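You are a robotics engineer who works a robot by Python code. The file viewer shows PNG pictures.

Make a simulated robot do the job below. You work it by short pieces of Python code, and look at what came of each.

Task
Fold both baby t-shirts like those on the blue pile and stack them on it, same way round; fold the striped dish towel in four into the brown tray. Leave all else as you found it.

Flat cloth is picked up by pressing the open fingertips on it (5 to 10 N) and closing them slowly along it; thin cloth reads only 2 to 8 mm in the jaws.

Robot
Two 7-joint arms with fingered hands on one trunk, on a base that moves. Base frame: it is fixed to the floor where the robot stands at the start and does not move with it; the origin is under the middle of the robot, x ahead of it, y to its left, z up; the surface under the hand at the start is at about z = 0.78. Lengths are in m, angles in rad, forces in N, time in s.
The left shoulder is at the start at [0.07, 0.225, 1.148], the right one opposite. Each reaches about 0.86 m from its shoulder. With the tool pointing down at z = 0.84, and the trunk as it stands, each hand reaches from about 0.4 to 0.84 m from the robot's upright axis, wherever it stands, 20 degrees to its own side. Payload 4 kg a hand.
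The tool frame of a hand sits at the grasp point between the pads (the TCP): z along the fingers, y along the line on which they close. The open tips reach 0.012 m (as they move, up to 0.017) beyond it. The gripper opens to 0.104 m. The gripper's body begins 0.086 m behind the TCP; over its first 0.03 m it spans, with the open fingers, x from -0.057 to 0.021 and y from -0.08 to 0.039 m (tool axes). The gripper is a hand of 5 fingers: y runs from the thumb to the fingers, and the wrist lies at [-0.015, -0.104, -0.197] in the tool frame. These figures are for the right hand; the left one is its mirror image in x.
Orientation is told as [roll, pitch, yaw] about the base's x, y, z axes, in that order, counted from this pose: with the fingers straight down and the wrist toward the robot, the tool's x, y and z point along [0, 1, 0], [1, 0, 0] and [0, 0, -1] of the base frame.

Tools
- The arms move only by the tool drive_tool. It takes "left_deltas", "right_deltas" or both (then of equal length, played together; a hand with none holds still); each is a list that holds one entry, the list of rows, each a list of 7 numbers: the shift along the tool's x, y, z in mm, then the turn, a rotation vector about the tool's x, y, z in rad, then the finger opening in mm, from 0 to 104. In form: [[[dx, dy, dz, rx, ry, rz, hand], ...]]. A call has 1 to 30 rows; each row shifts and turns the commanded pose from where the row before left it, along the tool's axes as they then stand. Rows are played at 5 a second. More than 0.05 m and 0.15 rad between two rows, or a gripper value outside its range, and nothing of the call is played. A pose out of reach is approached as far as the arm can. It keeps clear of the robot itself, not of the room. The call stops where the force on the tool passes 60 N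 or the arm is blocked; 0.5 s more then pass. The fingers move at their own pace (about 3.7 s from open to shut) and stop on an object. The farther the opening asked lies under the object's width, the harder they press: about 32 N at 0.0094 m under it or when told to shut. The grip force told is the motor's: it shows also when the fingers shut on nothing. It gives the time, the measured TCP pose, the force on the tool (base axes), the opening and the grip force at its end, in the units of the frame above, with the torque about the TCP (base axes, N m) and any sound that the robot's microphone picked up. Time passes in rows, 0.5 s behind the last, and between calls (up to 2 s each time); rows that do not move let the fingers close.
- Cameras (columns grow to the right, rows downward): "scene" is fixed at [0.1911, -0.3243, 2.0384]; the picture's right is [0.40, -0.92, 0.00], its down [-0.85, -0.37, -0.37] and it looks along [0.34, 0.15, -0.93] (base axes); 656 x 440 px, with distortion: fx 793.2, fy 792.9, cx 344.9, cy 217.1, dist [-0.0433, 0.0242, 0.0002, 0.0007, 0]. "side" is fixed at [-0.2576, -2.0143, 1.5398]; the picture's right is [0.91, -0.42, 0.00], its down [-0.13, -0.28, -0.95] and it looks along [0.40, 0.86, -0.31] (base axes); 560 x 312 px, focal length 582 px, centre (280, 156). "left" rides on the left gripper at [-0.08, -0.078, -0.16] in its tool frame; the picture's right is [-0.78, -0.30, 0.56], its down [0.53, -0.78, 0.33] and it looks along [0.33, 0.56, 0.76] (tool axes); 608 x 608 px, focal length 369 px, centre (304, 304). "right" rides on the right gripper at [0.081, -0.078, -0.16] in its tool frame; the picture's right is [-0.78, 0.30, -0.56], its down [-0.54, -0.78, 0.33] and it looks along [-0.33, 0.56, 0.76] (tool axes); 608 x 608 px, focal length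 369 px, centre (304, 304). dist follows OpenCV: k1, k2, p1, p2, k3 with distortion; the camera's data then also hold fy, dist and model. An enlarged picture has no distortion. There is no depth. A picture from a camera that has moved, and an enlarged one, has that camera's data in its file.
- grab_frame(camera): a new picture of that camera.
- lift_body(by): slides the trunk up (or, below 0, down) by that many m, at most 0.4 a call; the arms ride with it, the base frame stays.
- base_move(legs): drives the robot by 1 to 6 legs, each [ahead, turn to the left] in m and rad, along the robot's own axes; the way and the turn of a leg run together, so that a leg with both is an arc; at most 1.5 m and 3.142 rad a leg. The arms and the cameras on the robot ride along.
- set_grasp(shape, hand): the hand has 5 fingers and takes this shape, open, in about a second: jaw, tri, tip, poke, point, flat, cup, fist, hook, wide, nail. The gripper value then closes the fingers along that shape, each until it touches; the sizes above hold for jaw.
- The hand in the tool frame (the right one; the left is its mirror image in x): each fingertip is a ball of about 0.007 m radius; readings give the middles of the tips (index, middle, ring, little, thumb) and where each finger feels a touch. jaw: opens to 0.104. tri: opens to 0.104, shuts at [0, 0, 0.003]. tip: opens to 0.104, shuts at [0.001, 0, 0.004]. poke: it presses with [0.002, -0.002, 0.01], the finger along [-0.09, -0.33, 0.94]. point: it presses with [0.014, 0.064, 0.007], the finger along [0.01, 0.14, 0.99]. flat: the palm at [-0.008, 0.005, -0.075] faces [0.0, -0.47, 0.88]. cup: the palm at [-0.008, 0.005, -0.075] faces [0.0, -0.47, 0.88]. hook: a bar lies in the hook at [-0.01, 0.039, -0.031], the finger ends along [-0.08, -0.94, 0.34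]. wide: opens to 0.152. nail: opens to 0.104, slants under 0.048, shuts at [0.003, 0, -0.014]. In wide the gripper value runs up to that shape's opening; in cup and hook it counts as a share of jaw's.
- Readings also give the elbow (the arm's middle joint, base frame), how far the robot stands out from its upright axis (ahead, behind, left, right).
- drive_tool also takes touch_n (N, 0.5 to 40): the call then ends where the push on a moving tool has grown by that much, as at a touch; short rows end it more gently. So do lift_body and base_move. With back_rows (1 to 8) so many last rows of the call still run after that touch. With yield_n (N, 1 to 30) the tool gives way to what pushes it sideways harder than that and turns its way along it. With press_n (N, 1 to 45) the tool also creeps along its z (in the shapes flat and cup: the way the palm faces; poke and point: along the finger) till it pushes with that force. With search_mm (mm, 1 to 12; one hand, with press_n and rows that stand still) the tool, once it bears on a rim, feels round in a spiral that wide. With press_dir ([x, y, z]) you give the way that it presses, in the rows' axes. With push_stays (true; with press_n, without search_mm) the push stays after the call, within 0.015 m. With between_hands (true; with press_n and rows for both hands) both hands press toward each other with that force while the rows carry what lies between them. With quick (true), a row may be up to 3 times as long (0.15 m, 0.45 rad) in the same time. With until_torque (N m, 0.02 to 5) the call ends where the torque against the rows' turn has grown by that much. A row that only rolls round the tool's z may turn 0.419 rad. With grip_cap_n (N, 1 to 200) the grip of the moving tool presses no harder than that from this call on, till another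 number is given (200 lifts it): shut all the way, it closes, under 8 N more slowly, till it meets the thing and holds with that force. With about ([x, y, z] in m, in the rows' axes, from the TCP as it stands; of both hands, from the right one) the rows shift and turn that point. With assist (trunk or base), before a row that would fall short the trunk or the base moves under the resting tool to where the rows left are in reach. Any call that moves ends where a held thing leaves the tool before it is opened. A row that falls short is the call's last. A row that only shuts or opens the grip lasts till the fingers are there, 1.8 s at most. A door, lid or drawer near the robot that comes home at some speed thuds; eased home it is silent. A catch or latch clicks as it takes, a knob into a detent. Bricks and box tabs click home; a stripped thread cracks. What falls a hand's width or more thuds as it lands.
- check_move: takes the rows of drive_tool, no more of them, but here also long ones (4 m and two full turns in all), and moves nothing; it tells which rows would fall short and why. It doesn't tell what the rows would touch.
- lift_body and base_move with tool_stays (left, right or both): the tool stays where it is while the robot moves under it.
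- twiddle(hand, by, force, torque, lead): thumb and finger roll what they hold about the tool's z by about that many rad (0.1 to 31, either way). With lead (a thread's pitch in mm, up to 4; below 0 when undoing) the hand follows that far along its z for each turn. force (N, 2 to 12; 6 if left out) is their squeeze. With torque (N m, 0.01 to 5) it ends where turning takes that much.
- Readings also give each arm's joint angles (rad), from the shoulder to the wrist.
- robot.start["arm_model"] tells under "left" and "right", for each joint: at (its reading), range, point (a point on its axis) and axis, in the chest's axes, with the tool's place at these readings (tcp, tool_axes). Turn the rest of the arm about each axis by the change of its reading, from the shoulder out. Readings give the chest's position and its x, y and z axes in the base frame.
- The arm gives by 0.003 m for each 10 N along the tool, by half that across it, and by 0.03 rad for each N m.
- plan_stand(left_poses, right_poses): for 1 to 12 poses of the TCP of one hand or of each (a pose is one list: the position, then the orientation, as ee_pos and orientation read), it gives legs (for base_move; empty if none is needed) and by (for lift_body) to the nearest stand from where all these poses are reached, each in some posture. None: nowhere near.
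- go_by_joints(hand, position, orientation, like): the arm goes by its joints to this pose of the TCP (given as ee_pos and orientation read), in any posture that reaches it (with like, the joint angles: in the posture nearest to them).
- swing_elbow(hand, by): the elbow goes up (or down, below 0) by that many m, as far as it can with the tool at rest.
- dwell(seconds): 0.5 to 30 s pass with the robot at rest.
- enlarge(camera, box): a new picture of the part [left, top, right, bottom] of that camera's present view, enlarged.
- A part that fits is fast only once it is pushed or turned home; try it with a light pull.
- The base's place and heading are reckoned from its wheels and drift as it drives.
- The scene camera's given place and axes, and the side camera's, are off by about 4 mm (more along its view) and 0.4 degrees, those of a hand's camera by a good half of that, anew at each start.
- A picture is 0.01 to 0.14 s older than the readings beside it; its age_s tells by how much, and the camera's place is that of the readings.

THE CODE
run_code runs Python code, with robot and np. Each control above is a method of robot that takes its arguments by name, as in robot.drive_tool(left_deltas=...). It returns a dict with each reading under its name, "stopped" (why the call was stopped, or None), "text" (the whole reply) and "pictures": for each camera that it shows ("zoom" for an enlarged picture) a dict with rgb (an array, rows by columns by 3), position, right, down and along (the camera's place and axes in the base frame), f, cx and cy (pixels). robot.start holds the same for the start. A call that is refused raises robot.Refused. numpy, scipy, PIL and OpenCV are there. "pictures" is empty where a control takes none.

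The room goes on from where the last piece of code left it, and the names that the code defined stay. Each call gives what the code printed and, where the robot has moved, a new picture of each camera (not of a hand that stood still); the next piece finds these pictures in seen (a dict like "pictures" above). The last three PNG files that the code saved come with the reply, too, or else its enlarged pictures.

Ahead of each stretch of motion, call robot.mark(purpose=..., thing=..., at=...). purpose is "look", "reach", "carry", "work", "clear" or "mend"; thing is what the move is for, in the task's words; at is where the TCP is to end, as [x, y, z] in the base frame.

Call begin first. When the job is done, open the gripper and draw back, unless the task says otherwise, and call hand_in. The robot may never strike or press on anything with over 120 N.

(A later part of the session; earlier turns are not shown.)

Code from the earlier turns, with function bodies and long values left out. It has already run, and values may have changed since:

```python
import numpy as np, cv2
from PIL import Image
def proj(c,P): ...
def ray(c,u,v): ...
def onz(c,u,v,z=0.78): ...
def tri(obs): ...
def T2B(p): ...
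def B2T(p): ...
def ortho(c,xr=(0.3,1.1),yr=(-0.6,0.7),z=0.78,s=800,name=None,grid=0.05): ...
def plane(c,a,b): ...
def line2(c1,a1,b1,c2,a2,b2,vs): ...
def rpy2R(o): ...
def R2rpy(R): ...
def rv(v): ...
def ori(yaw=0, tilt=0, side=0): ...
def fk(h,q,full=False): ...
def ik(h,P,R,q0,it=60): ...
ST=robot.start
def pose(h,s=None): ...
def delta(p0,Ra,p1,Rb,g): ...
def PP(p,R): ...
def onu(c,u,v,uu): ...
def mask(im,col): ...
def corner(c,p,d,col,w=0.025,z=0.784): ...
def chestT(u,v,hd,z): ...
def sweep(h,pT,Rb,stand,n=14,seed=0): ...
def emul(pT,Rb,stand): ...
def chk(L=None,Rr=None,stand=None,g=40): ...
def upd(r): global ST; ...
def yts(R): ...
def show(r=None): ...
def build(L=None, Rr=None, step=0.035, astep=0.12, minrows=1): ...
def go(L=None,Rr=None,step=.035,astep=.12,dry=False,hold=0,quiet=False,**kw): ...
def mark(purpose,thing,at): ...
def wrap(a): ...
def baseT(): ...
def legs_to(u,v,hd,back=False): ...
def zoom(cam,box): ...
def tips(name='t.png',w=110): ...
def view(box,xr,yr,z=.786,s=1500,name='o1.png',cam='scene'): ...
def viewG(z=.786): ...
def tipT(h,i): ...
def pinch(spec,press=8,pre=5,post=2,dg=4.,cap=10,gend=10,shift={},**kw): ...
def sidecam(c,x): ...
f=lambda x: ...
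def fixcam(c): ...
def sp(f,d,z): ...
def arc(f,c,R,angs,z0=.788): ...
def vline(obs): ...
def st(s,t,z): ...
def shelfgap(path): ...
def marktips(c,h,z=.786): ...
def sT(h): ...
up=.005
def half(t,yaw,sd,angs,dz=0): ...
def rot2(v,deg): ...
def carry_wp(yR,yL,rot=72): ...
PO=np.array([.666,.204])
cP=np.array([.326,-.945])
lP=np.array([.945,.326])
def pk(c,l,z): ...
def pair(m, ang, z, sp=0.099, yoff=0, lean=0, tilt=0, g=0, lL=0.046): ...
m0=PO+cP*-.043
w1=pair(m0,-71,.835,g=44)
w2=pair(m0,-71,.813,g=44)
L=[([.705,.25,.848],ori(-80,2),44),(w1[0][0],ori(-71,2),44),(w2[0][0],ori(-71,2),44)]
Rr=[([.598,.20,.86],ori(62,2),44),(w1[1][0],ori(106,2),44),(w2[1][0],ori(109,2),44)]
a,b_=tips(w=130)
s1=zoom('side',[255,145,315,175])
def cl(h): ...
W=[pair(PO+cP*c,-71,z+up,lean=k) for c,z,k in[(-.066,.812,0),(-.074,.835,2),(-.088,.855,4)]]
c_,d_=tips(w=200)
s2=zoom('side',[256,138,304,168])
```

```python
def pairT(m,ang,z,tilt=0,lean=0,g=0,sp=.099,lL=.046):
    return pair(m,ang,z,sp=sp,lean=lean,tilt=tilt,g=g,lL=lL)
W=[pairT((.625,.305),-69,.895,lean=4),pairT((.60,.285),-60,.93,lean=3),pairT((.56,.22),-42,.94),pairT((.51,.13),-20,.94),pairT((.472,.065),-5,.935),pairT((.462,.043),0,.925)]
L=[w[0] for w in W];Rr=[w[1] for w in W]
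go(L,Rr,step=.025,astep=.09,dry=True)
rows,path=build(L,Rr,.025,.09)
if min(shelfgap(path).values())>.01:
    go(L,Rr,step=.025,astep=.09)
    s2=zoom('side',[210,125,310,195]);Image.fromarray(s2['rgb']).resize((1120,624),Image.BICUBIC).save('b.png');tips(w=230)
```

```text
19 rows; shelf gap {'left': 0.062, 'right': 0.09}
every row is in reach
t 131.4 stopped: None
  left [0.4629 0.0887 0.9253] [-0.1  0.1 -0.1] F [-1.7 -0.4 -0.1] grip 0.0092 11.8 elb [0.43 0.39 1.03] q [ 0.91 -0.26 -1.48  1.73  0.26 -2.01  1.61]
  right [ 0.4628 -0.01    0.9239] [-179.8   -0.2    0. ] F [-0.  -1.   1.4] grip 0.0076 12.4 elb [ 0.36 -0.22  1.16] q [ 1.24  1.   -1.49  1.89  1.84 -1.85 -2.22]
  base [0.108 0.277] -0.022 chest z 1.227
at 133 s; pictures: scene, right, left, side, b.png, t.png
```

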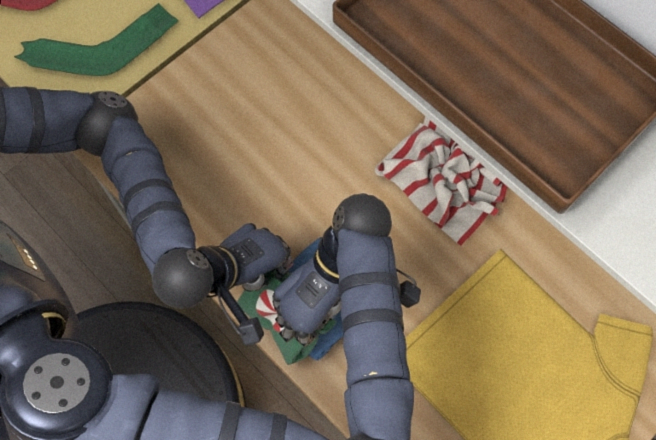

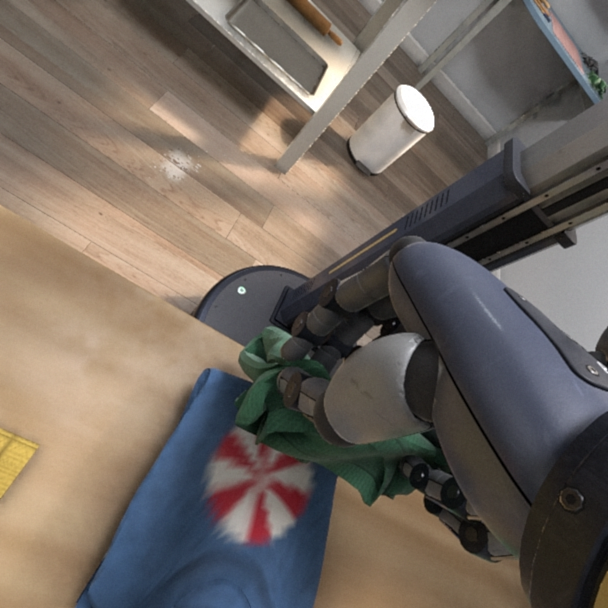

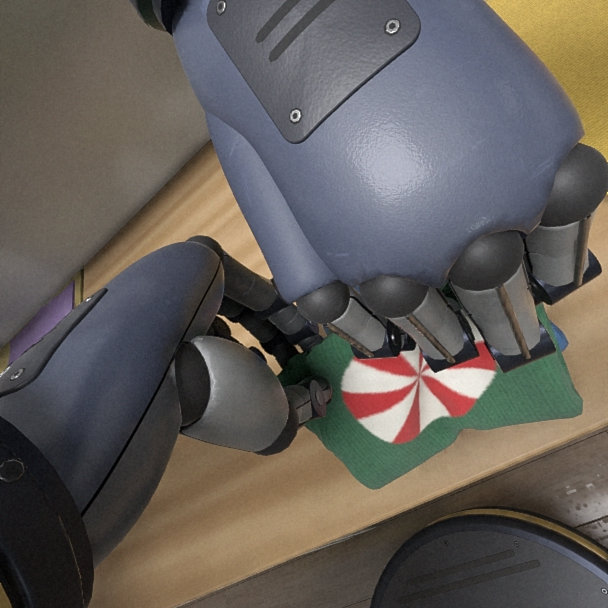

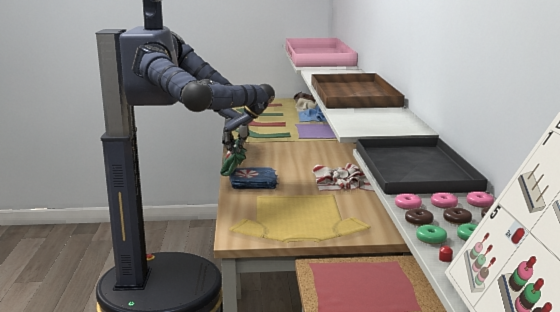

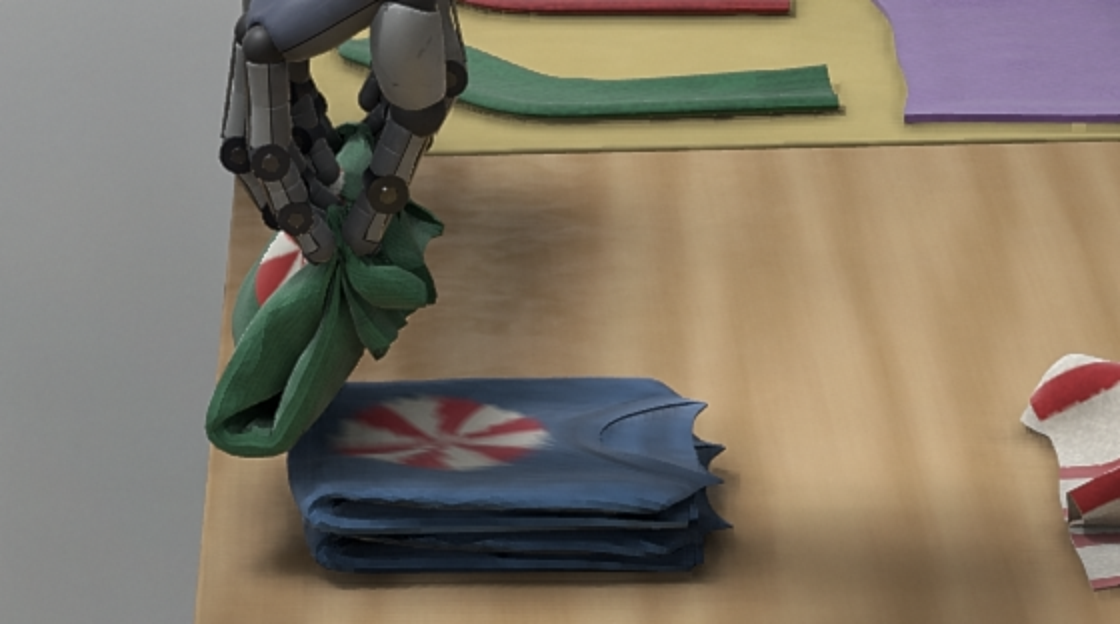

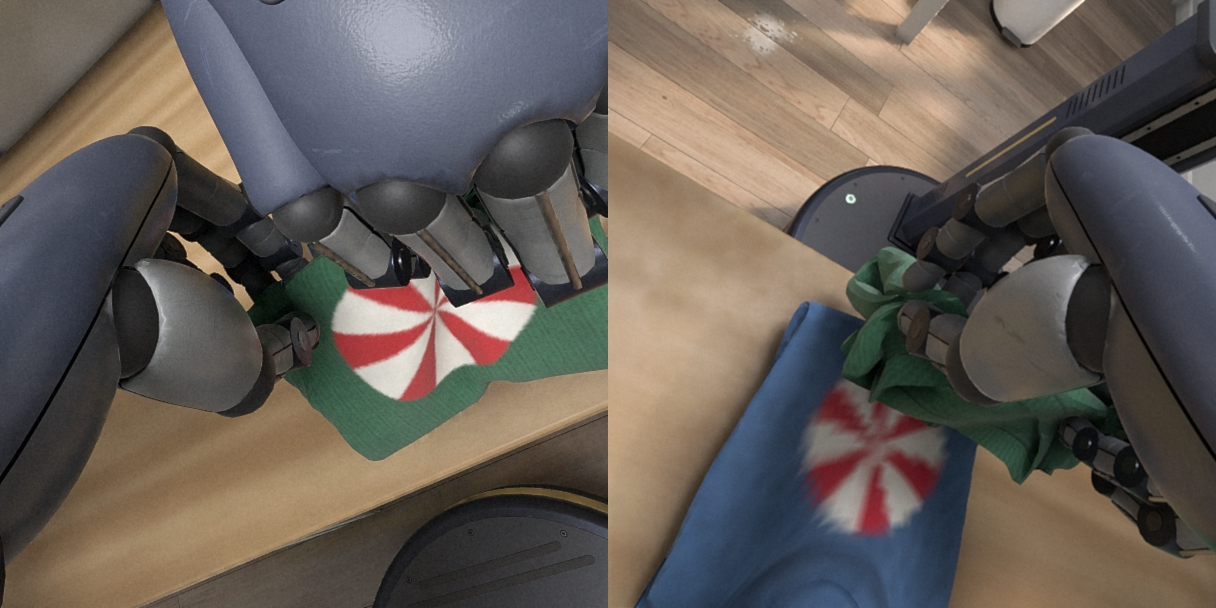

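```python
mark('carry','green baby t-shirt',[.533,.089,.842])
W=[pairT((u,.043),0,z,tilt=t) for u,z,t in[(.474,.914,0),(.482,.898,2),(.50,.886,7),(.517,.87,12),(.528,.855,15),(.533,.843,15)]]
L=[w[0] for w in W];Rr=[w[1] for w in W]
go(L,Rr,step=.012,astep=.07,dry=True);go(L,Rr,step=.012,astep=.07)
def sideP(name='b.png'):
    s2=zoom('side',[218,150,298,195]);Image.fromarray(s2['rgb']).resize((1120,624),Image.BICUBIC).save(name);return s2
def viewP(z=.825): return view([230,200,410,380],(.38,.68),(-.1,.2),z=z,s=2200)
sideP();tips(w=230);viewP()
```

```text
12 rows; shelf gap {'left': 0.239, 'right': 0.127}
every row is in reach
t 136.4 stopped: None
  left [0.532  0.0886 0.8447] [ 0.1 14.9 -0.2] F [-0.9  0.1  5.6] grip 0.0092 12.4 elb [0.41 0.41 1.  ] q [ 0.8  -0.19 -1.61  1.51 -0.1  -1.72  1.62]
  right [ 0.5319 -0.0101  0.8453] [-179.8  -14.9    0.2] F [-1.4 -3.3  6.6] grip 0.0076 11.9 elb [ 0.37 -0.2   1.14] q [ 1.16  0.92 -1.54  1.74  1.55 -1.6  -2.34]
  base [0.108 0.277] -0.022 chest z 1.2277
at 136 s; pictures: scene, right, left, side, b.png, t.png, o1.png
```

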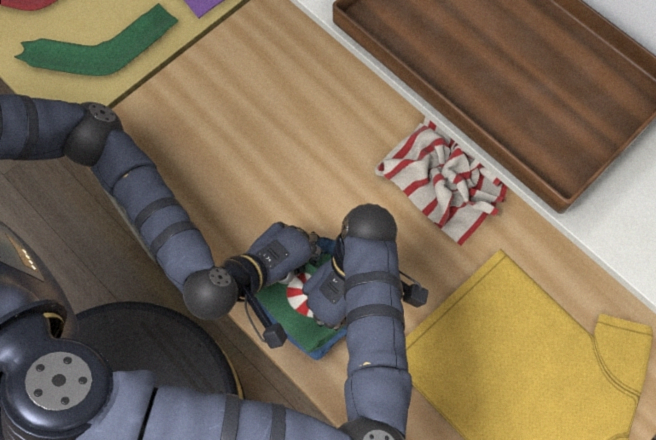

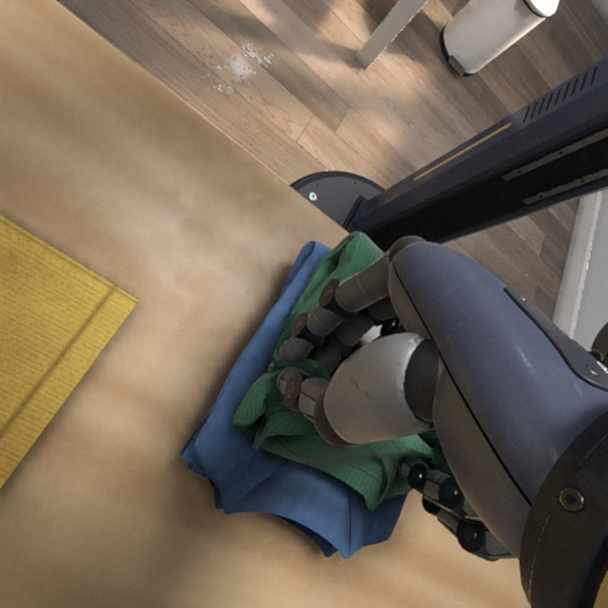

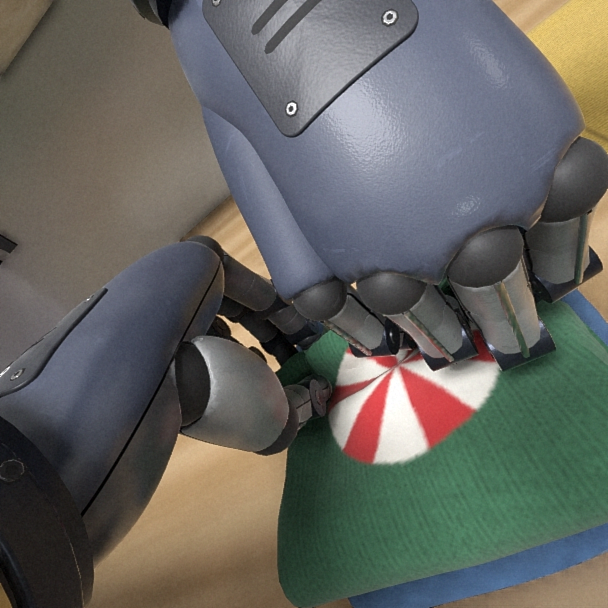

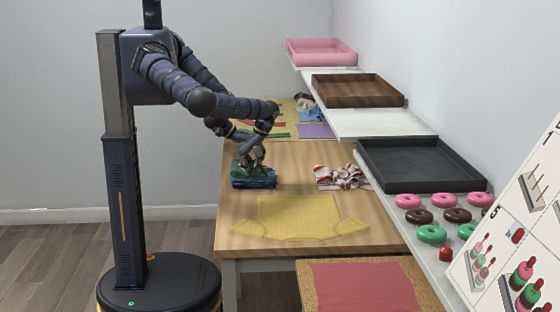

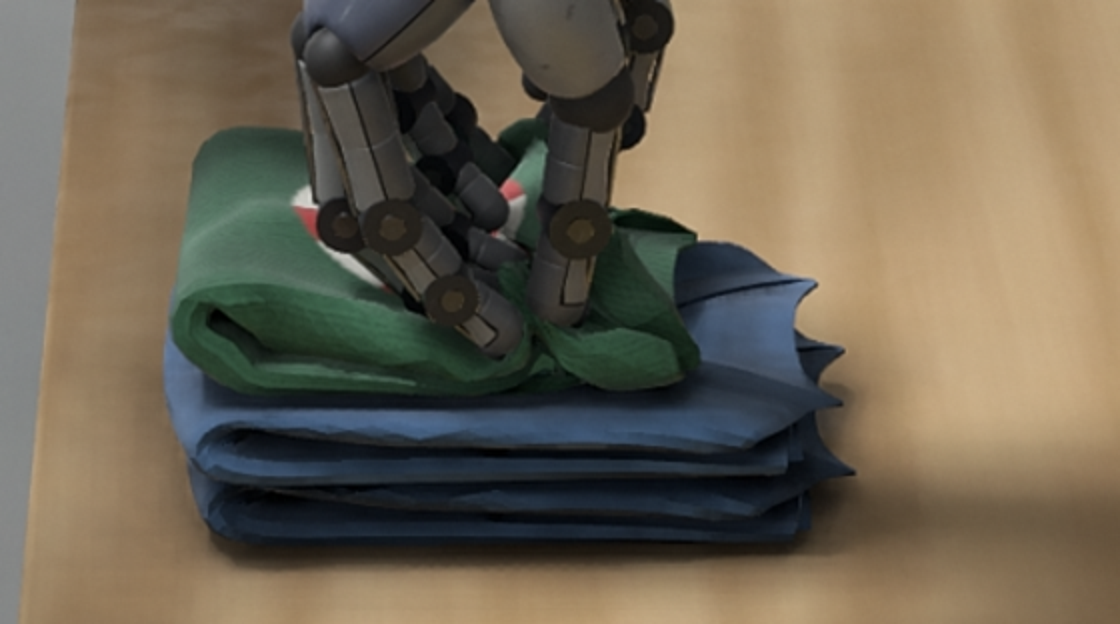

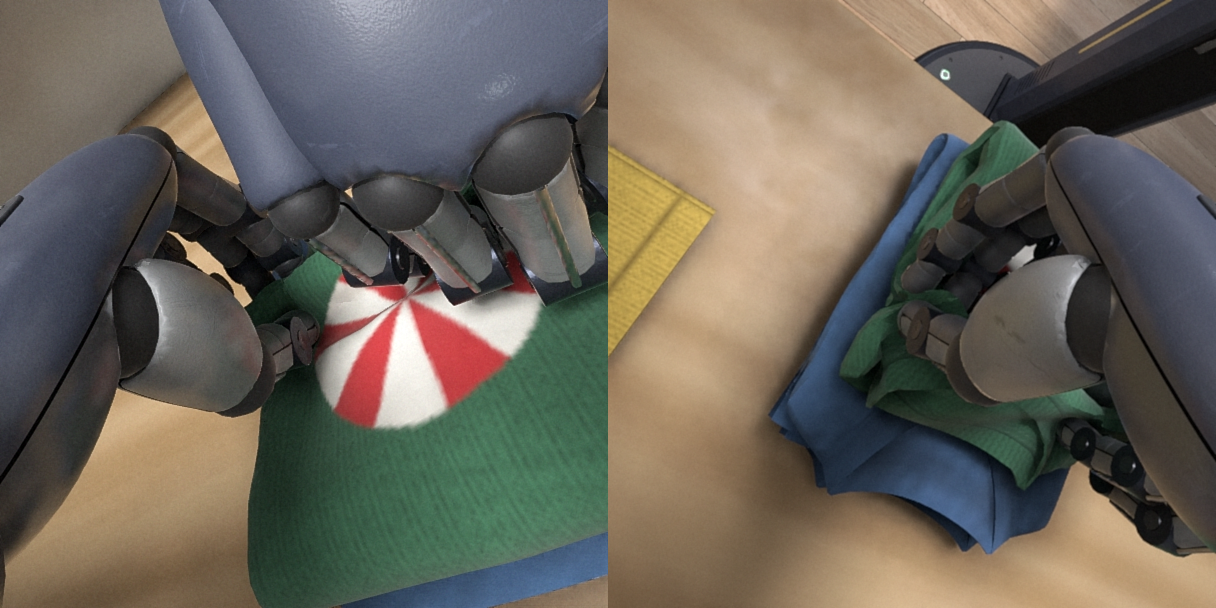

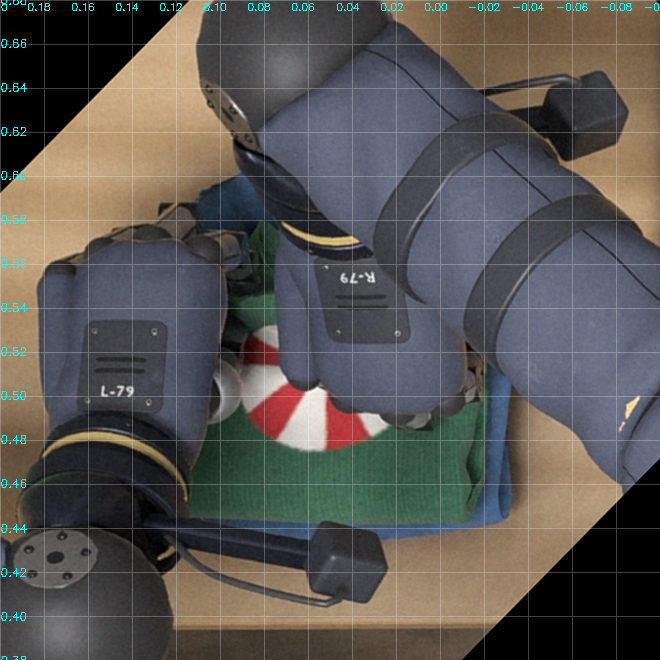

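```python
mark('clear','green baby t-shirt',[.56,.087,.89])
def spread(un,zn,v,seq,fn=pairT):
    W=[]
    for g,zf in seq:
        d=(g+14)/1000;t=np.degrees(np.arcsin((zf-zn)/d))
        W.append(fn((un+d/2*np.cos(np.radians(t)),v),0,(zn+zf)/2+.0035,tilt=t,g=g))
    return W
W=[pairT((.533,.040),0,.848,tilt=10)]+spread(.524,.8415,.039,[(15,.843),(21,.841),(27,.839),(33,.837),(39,.836),(45,.835),(50,.835)])
L=[w[0] for w in W];Rr=[w[1] for w in W]
go(L,Rr,step=.012,astep=.07,dry=True)
```

```text
10 rows; shelf gap {'left': 0.201, 'right': 0.048}
every row is in reach
at 136 s; pictures: scene, side
```

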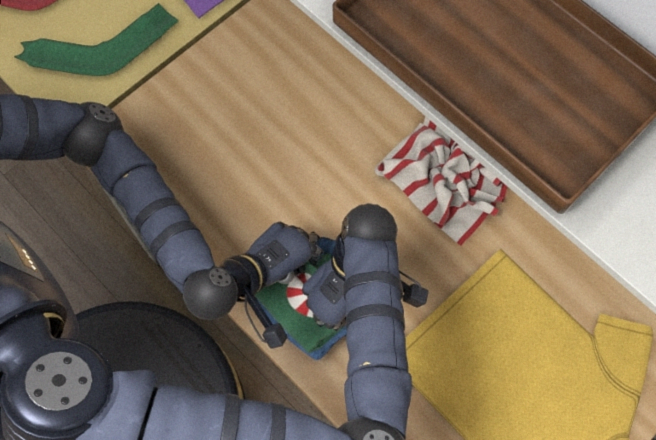

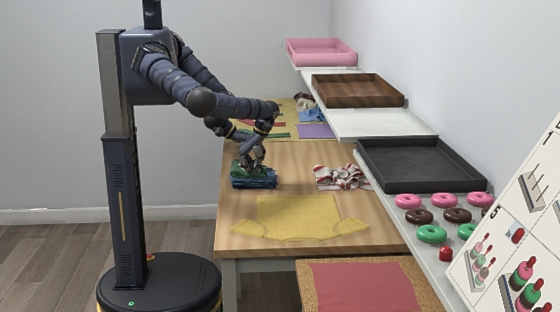

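```python
def dz(W,d): return [([w[0][0],w[0][1],w[0][2]+d],)+tuple(w[1:]) for w in W]
go(dz(L,.002),dz(Rr,.002),step=.012,astep=.07)
sideP();tips(w=230)
```

```text
t 138.9 stopped: None
  left [0.5565 0.0851 0.8417] [ 0.  -6.2  0.1] F [-2.2  0.4  1.1] grip 0.0528 7.8 elb [0.45 0.41 1.05] q [ 0.97 -0.2  -1.5   1.35  0.41 -1.59  1.52]
  right [ 0.5567 -0.0146  0.8416] [179.7   5.9  -0.3] F [-1.7 -1.3  2.7] grip 0.0541 10.3 elb [ 0.42 -0.14  1.13] q [ 1.18  0.67 -1.55  1.23  1.76 -1.9  -2.56]
  base [0.108 0.277] -0.022 chest z 1.2276
at 140 s; pictures: scene, right, left, side, b.png, t.png
```

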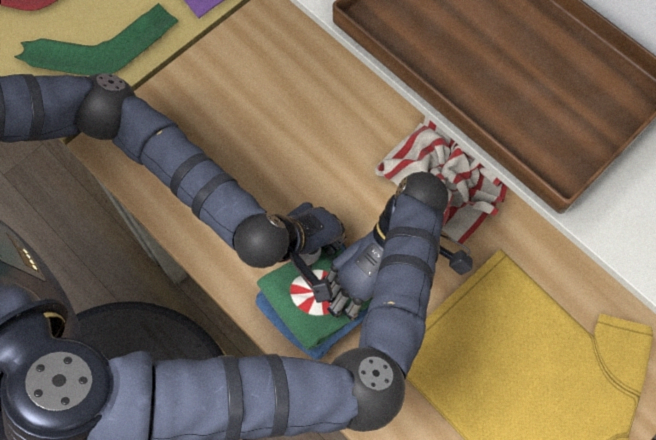

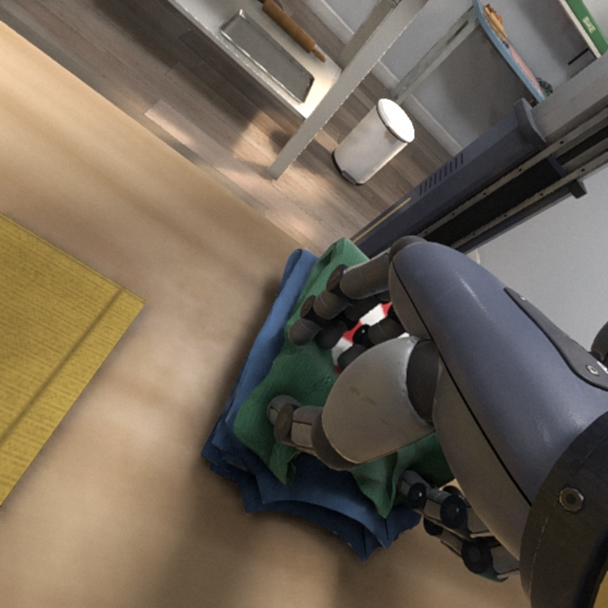

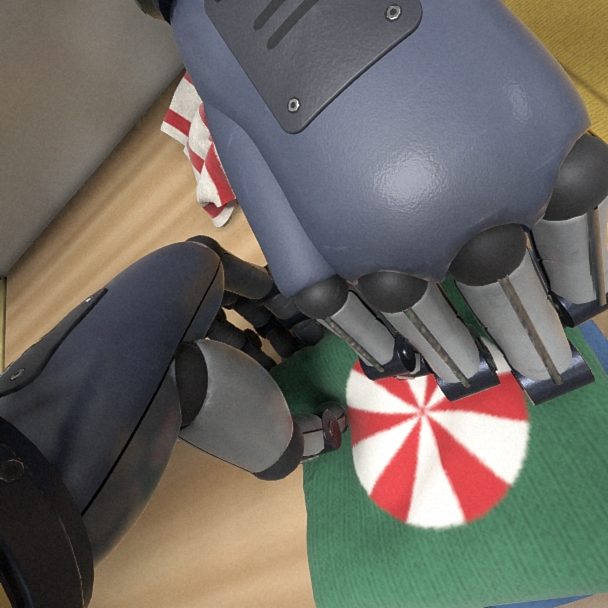

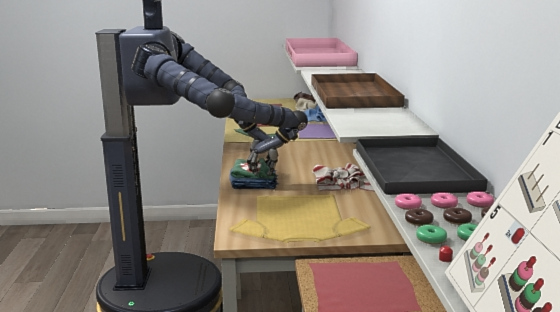

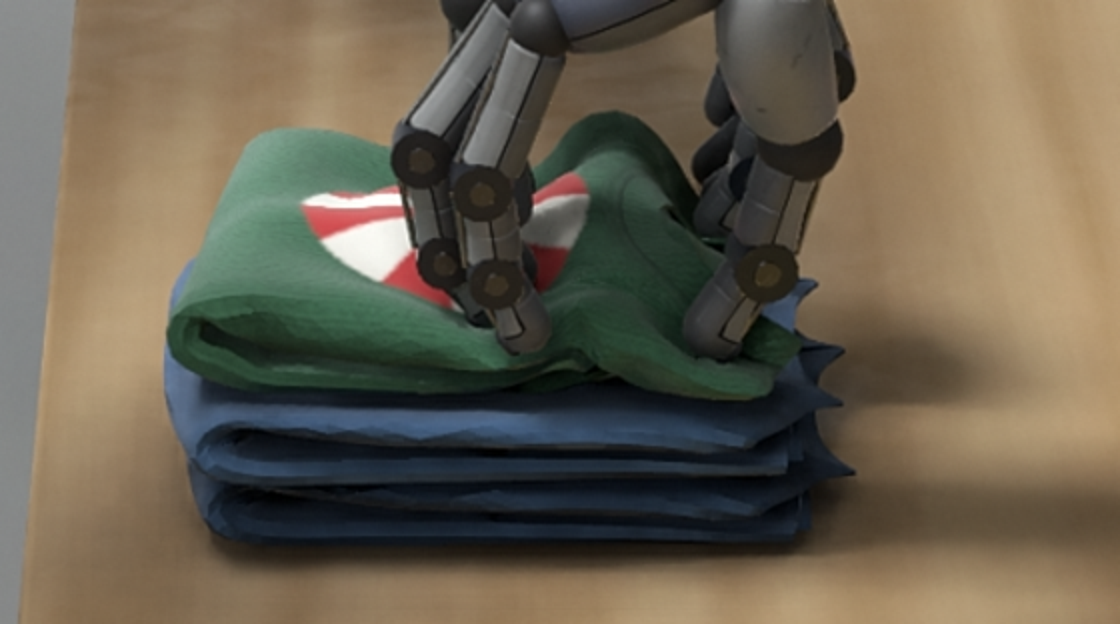

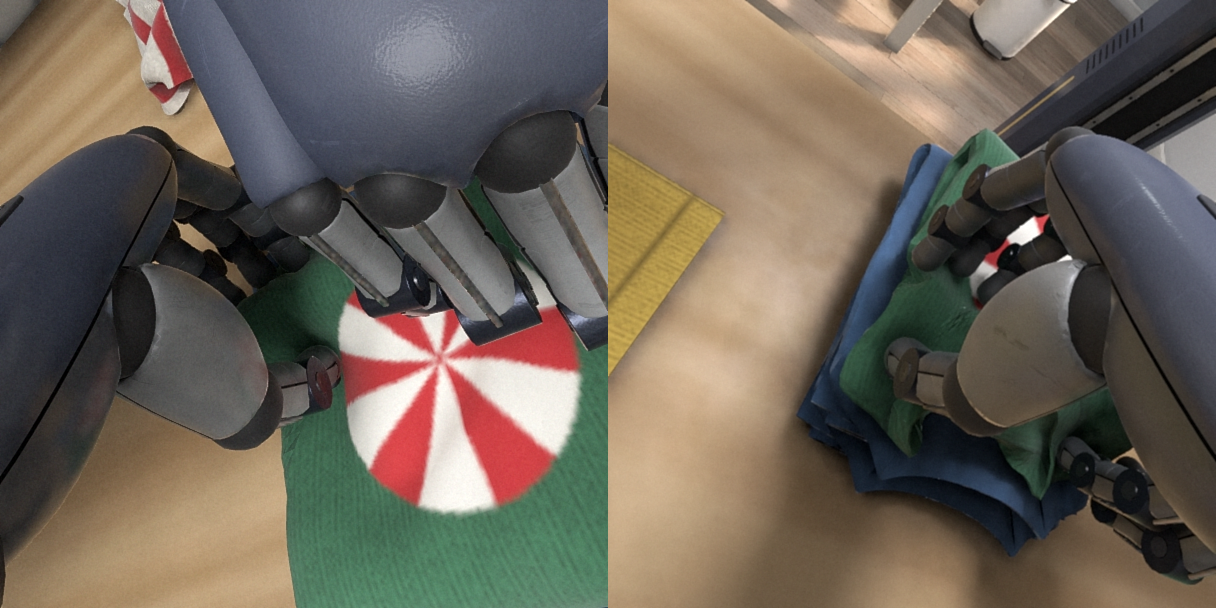

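```python
for h in('left','right'):
    print(h,ST[h+'_fingertips'],[tipT(h,i).round(4).tolist() for i in(0,1,4)])
print([ (k,v) for k,v in ST.items() if 'touch' in k or 'sound' in k])
Image.fromarray(zoom('right',[200,230,470,560])['rgb']).save('a.png')
Image.fromarray(zoom('left',[200,260,420,480])['rgb']).save('c.png')
```

```text
left [[-0.0064, 0.0317, 0.0043], [0.011, 0.0319, 0.0038], [0.0288, 0.0321, 0.0003], [0.0433, 0.0343, -0.012], [0.0005, -0.0381, 0.0037]] [[0.5875, 0.0787, 0.834], [0.5878, 0.0961, 0.8345], [0.5182, 0.0856, 0.8421]]
right [[0.006, 0.031, 0.0048], [-0.0109, 0.0381, 0.0042], [-0.0275, 0.0322, 0.0007], [-0.0423, 0.0328, -0.0121], [-0.0002, -0.0335, 0.0031]] [[0.5253, -0.0204, 0.84], [0.5184, -0.0035, 0.8414], [0.5897, -0.0146, 0.8351]]
[]
at 140 s; pictures: a.png, c.png
```

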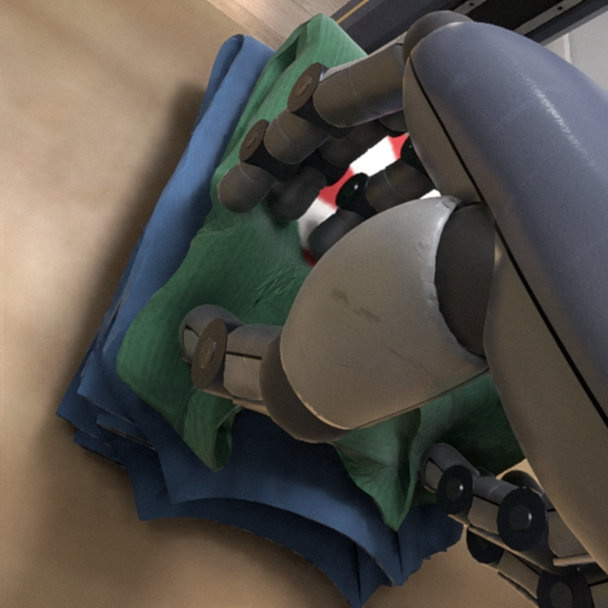

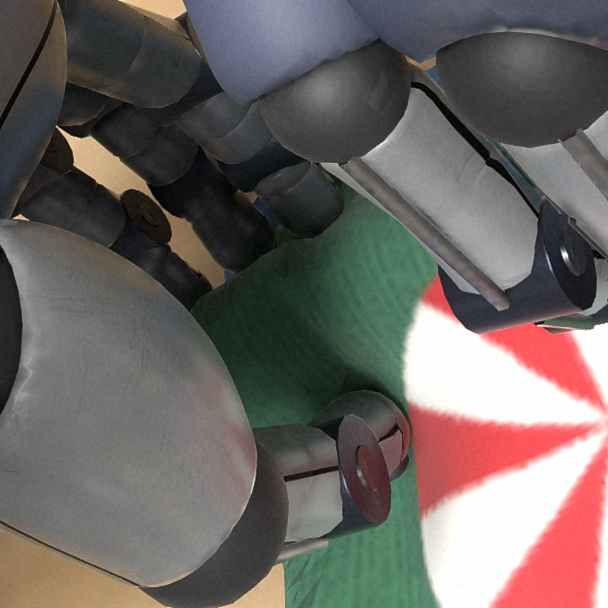

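```python
mark('clear','green baby t-shirt',[.555,.09,.89])
go([([.555,.085,.862],ori(0,-2),50),([.55,.10,.885],ori(-8,4),50)],[([.555,-.015,.862],ori(180,2),50),([.555,-.07,.90],ori(135,0),50)],step=.02,astep=.14)
sideP();tips(w=230);viewP(.83)
```

```text
t 142.1 stopped: None
  left [0.5503 0.1004 0.8848] [-7.5  4.3  0. ] F [-0.7 -0.8 -0.8] grip 0.0492 0.1 elb [0.46 0.44 1.06] q [ 1.03 -0.11 -1.57  1.61  0.31 -1.64  1.54]
  right [ 0.5551 -0.0701  0.9001] [135.1  -0.3   0. ] F [0.7 1.2 1.3] grip 0.0492 0.1 elb [ 0.35 -0.22  1.16] q [ 1.19  1.02 -1.4   1.4   1.98 -1.66 -2.02]
  base [0.108 0.277] -0.022 chest z 1.2282
at 142 s; pictures: scene, right, left, side, b.png, t.png, o1.png
```

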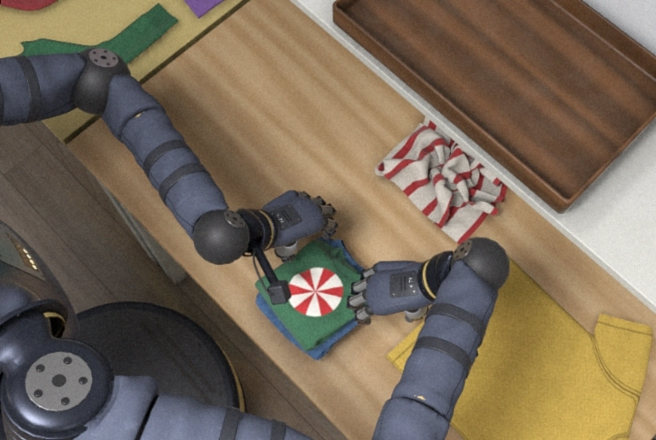

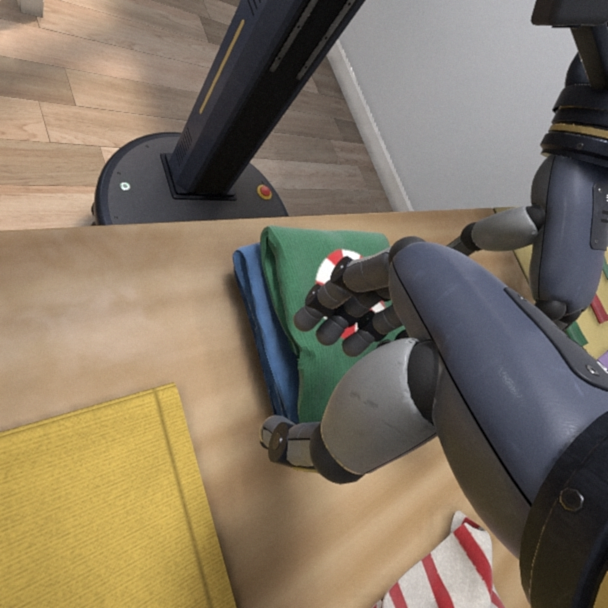

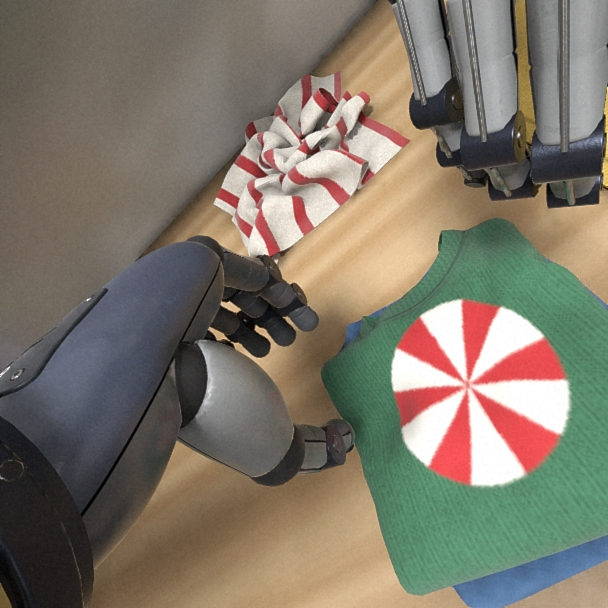

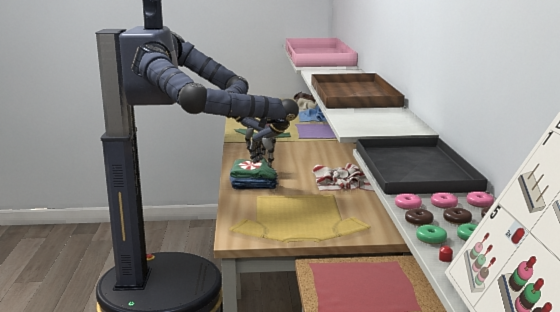

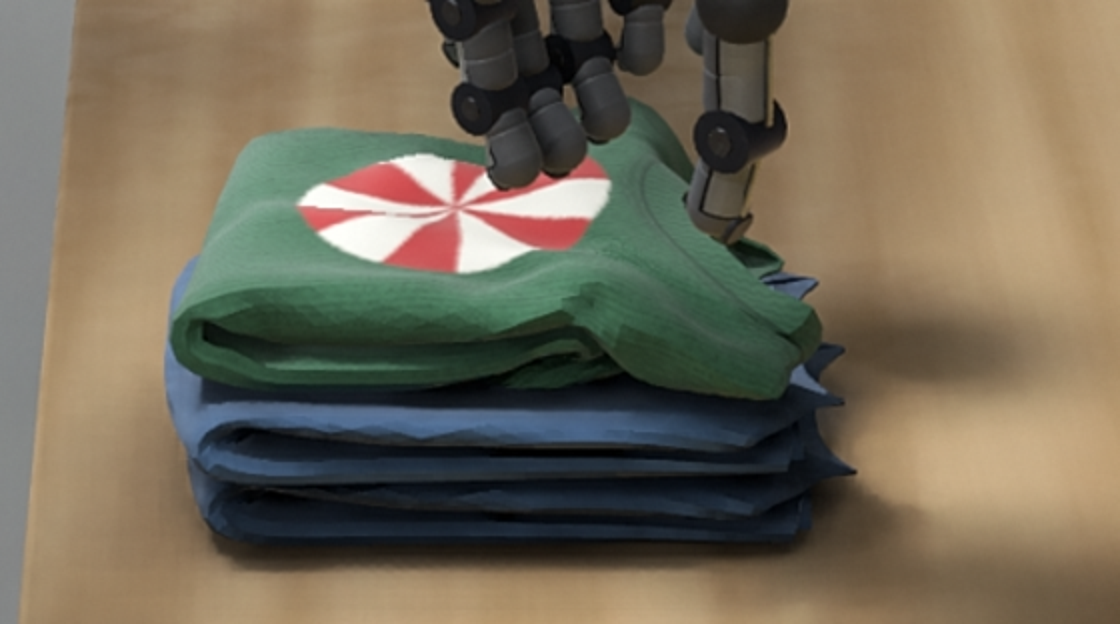

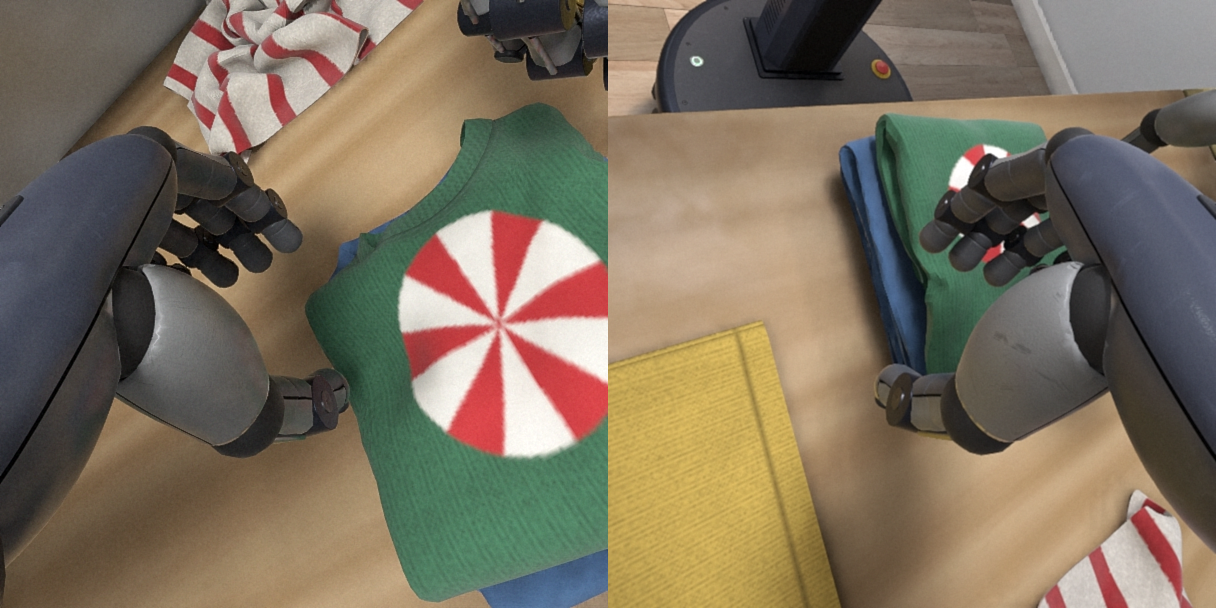

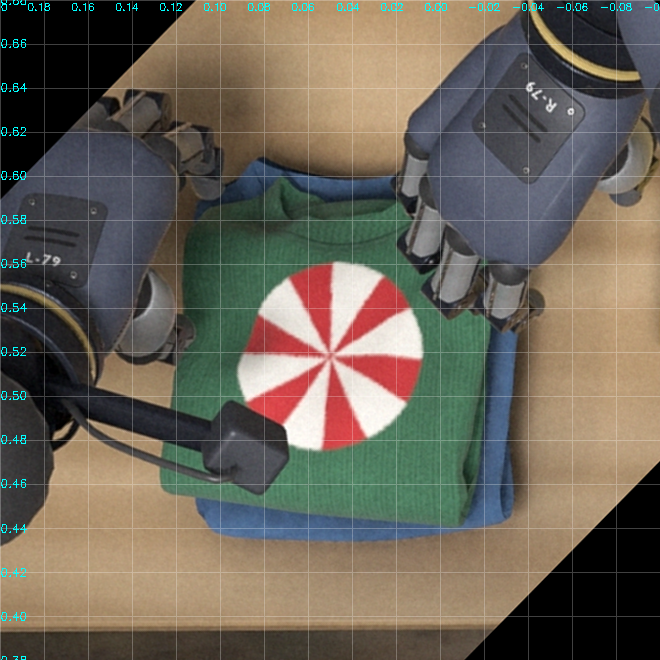

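```python
s2=zoom('side',[246,164,282,184]);Image.fromarray(s2['rgb']).resize((1120,624),Image.BICUBIC).save('b.png')
Image.fromarray(zoom('right',[230,300,350,440])['rgb']).save('a.png')
Image.fromarray(zoom('left',[310,200,530,420])['rgb']).save('c.png')
```

```text
at 142 s; pictures: b.png, a.png, c.png
```

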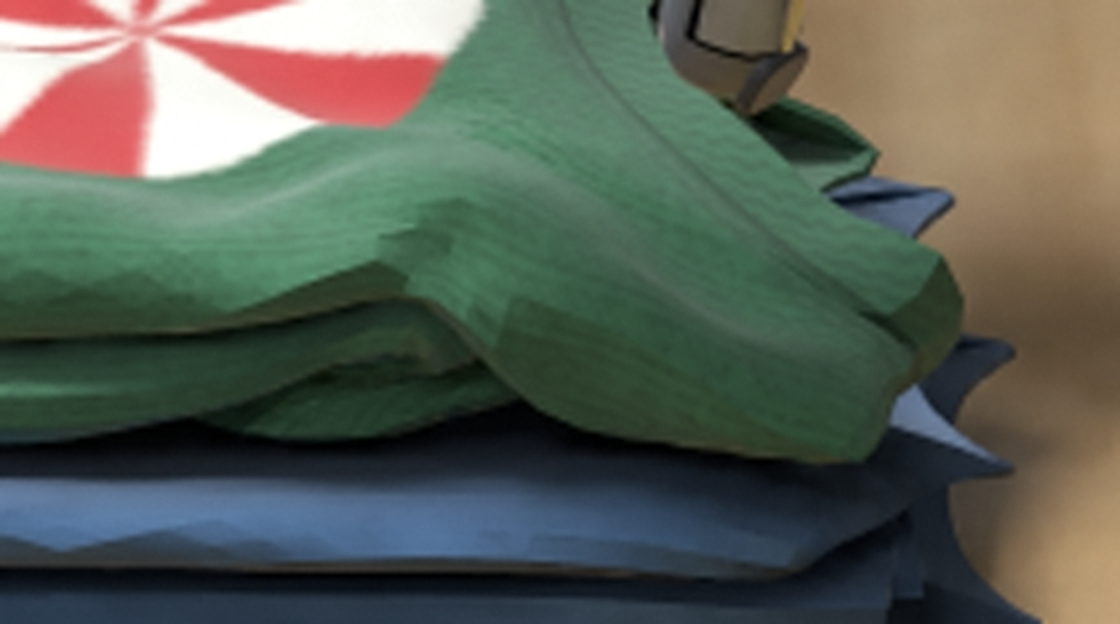

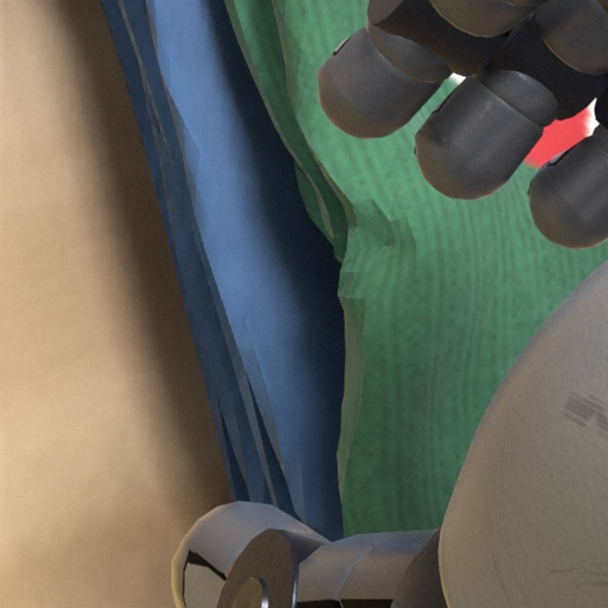

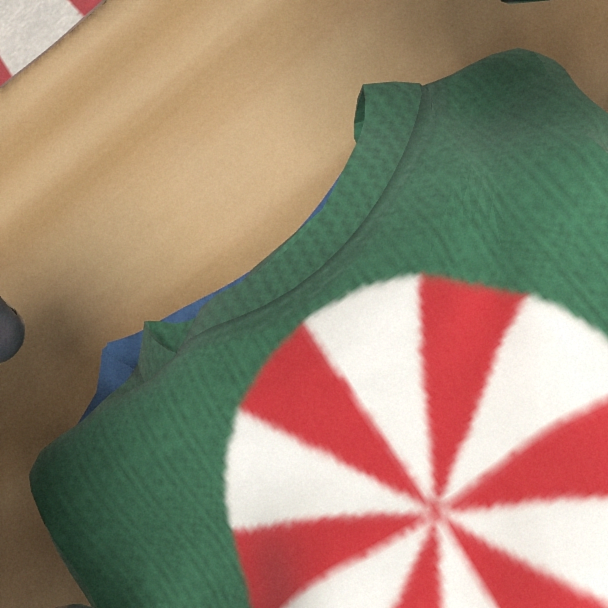

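```python
mark('mend','green baby t-shirt',[.55,.092,.837])
def tipsPose(un,zn,uf,zf,v,hand):
    d=np.hypot(uf-un,zf-zn);t=np.degrees(np.arctan2(zf-zn,uf-un));g=max(0,d*1000-14)
    p=[(un+uf)/2,v,(zn+zf)/2+.0035]
    return (p,ori(0,t),g) if hand=='left' else (p,ori(180,-t),g)
vL,vR=.092,-.006
L=[([.552,.094,.872],ori(0,-3),54),tipsPose(.52,.8385,.588,.829,vL,'left')]
Rr=[([.55,-.012,.875],ori(178,3),54),tipsPose(.515,.8365,.583,.827,vR,'right')]
go(L,Rr,step=.012,astep=.14,dry=True);go(L,Rr,step=.012,astep=.14)
s1=sideP()
L=[tipsPose(.52+.008*k,.8385-.002*k,.588-.038*k,.829+.005*k,vL,'left') for k in np.linspace(0,1,10)[1:]]
Rr=[tipsPose(.515+.010*k,.8365-.002*k,.583-.036*k,.827+.005*k,vR,'right') for k in np.linspace(0,1,10)[1:]]
L+=[(L[-1][0],L[-1][1],0)]*2;Rr+=[(Rr[-1][0],Rr[-1][1],0)]*2
print([round(w[2]) for w in L])
go(L,Rr,grip_cap_n=12);s2=sideP()
Image.fromarray(np.vstack([s1['rgb'],s2['rgb']])).resize((1120,1248),Image.BICUBIC).save('b.png');tips(w=150)
```

```text
10 rows; shelf gap {'left': 0.189, 'right': 0.044}
every row is in reach
t 144.5 stopped: None
  left [0.5534 0.0922 0.838 ] [-0.1 -7.7  0. ] F [-1.4 -0.9  1.3] grip 0.0531 0.1 elb [0.45 0.42 1.05] q [ 0.98 -0.18 -1.52  1.36  0.46 -1.58  1.53]
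  right [ 0.5495 -0.0054  0.839 ] [180.    7.8   0. ] F [-0.3 -4.3  8.7] grip 0.0528 0.1 elb [ 0.43 -0.14  1.13] q [ 1.19  0.65 -1.59  1.22  1.79 -1.9  -2.55]
  base [0.108 0.277] -0.022 chest z 1.2275
[49, 44, 39, 34, 29, 24, 18, 13, 8, 0, 0]
t 147.3 stopped: None
  left [0.539  0.0924 0.8391] [ 0.  -6.5  0.2] F [-0.2 -1.1  2.1] grip 0.0198 11.8 elb [0.45 0.42 1.04] q [ 0.96 -0.18 -1.53  1.41  0.43 -1.62  1.56]
  right [ 0.5345 -0.0053  0.8378] [-179.9    7.    -0.3] F [ 1.1 -0.8 13.5] grip 0.0218 11.7 elb [ 0.42 -0.15  1.12] q [ 1.18  0.7  -1.59  1.32  1.79 -1.87 -2.51]
  base [0.108 0.277] -0.02 chest z 1.2273
at 147 s; pictures: scene, right, left, side, b.png, t.png
```

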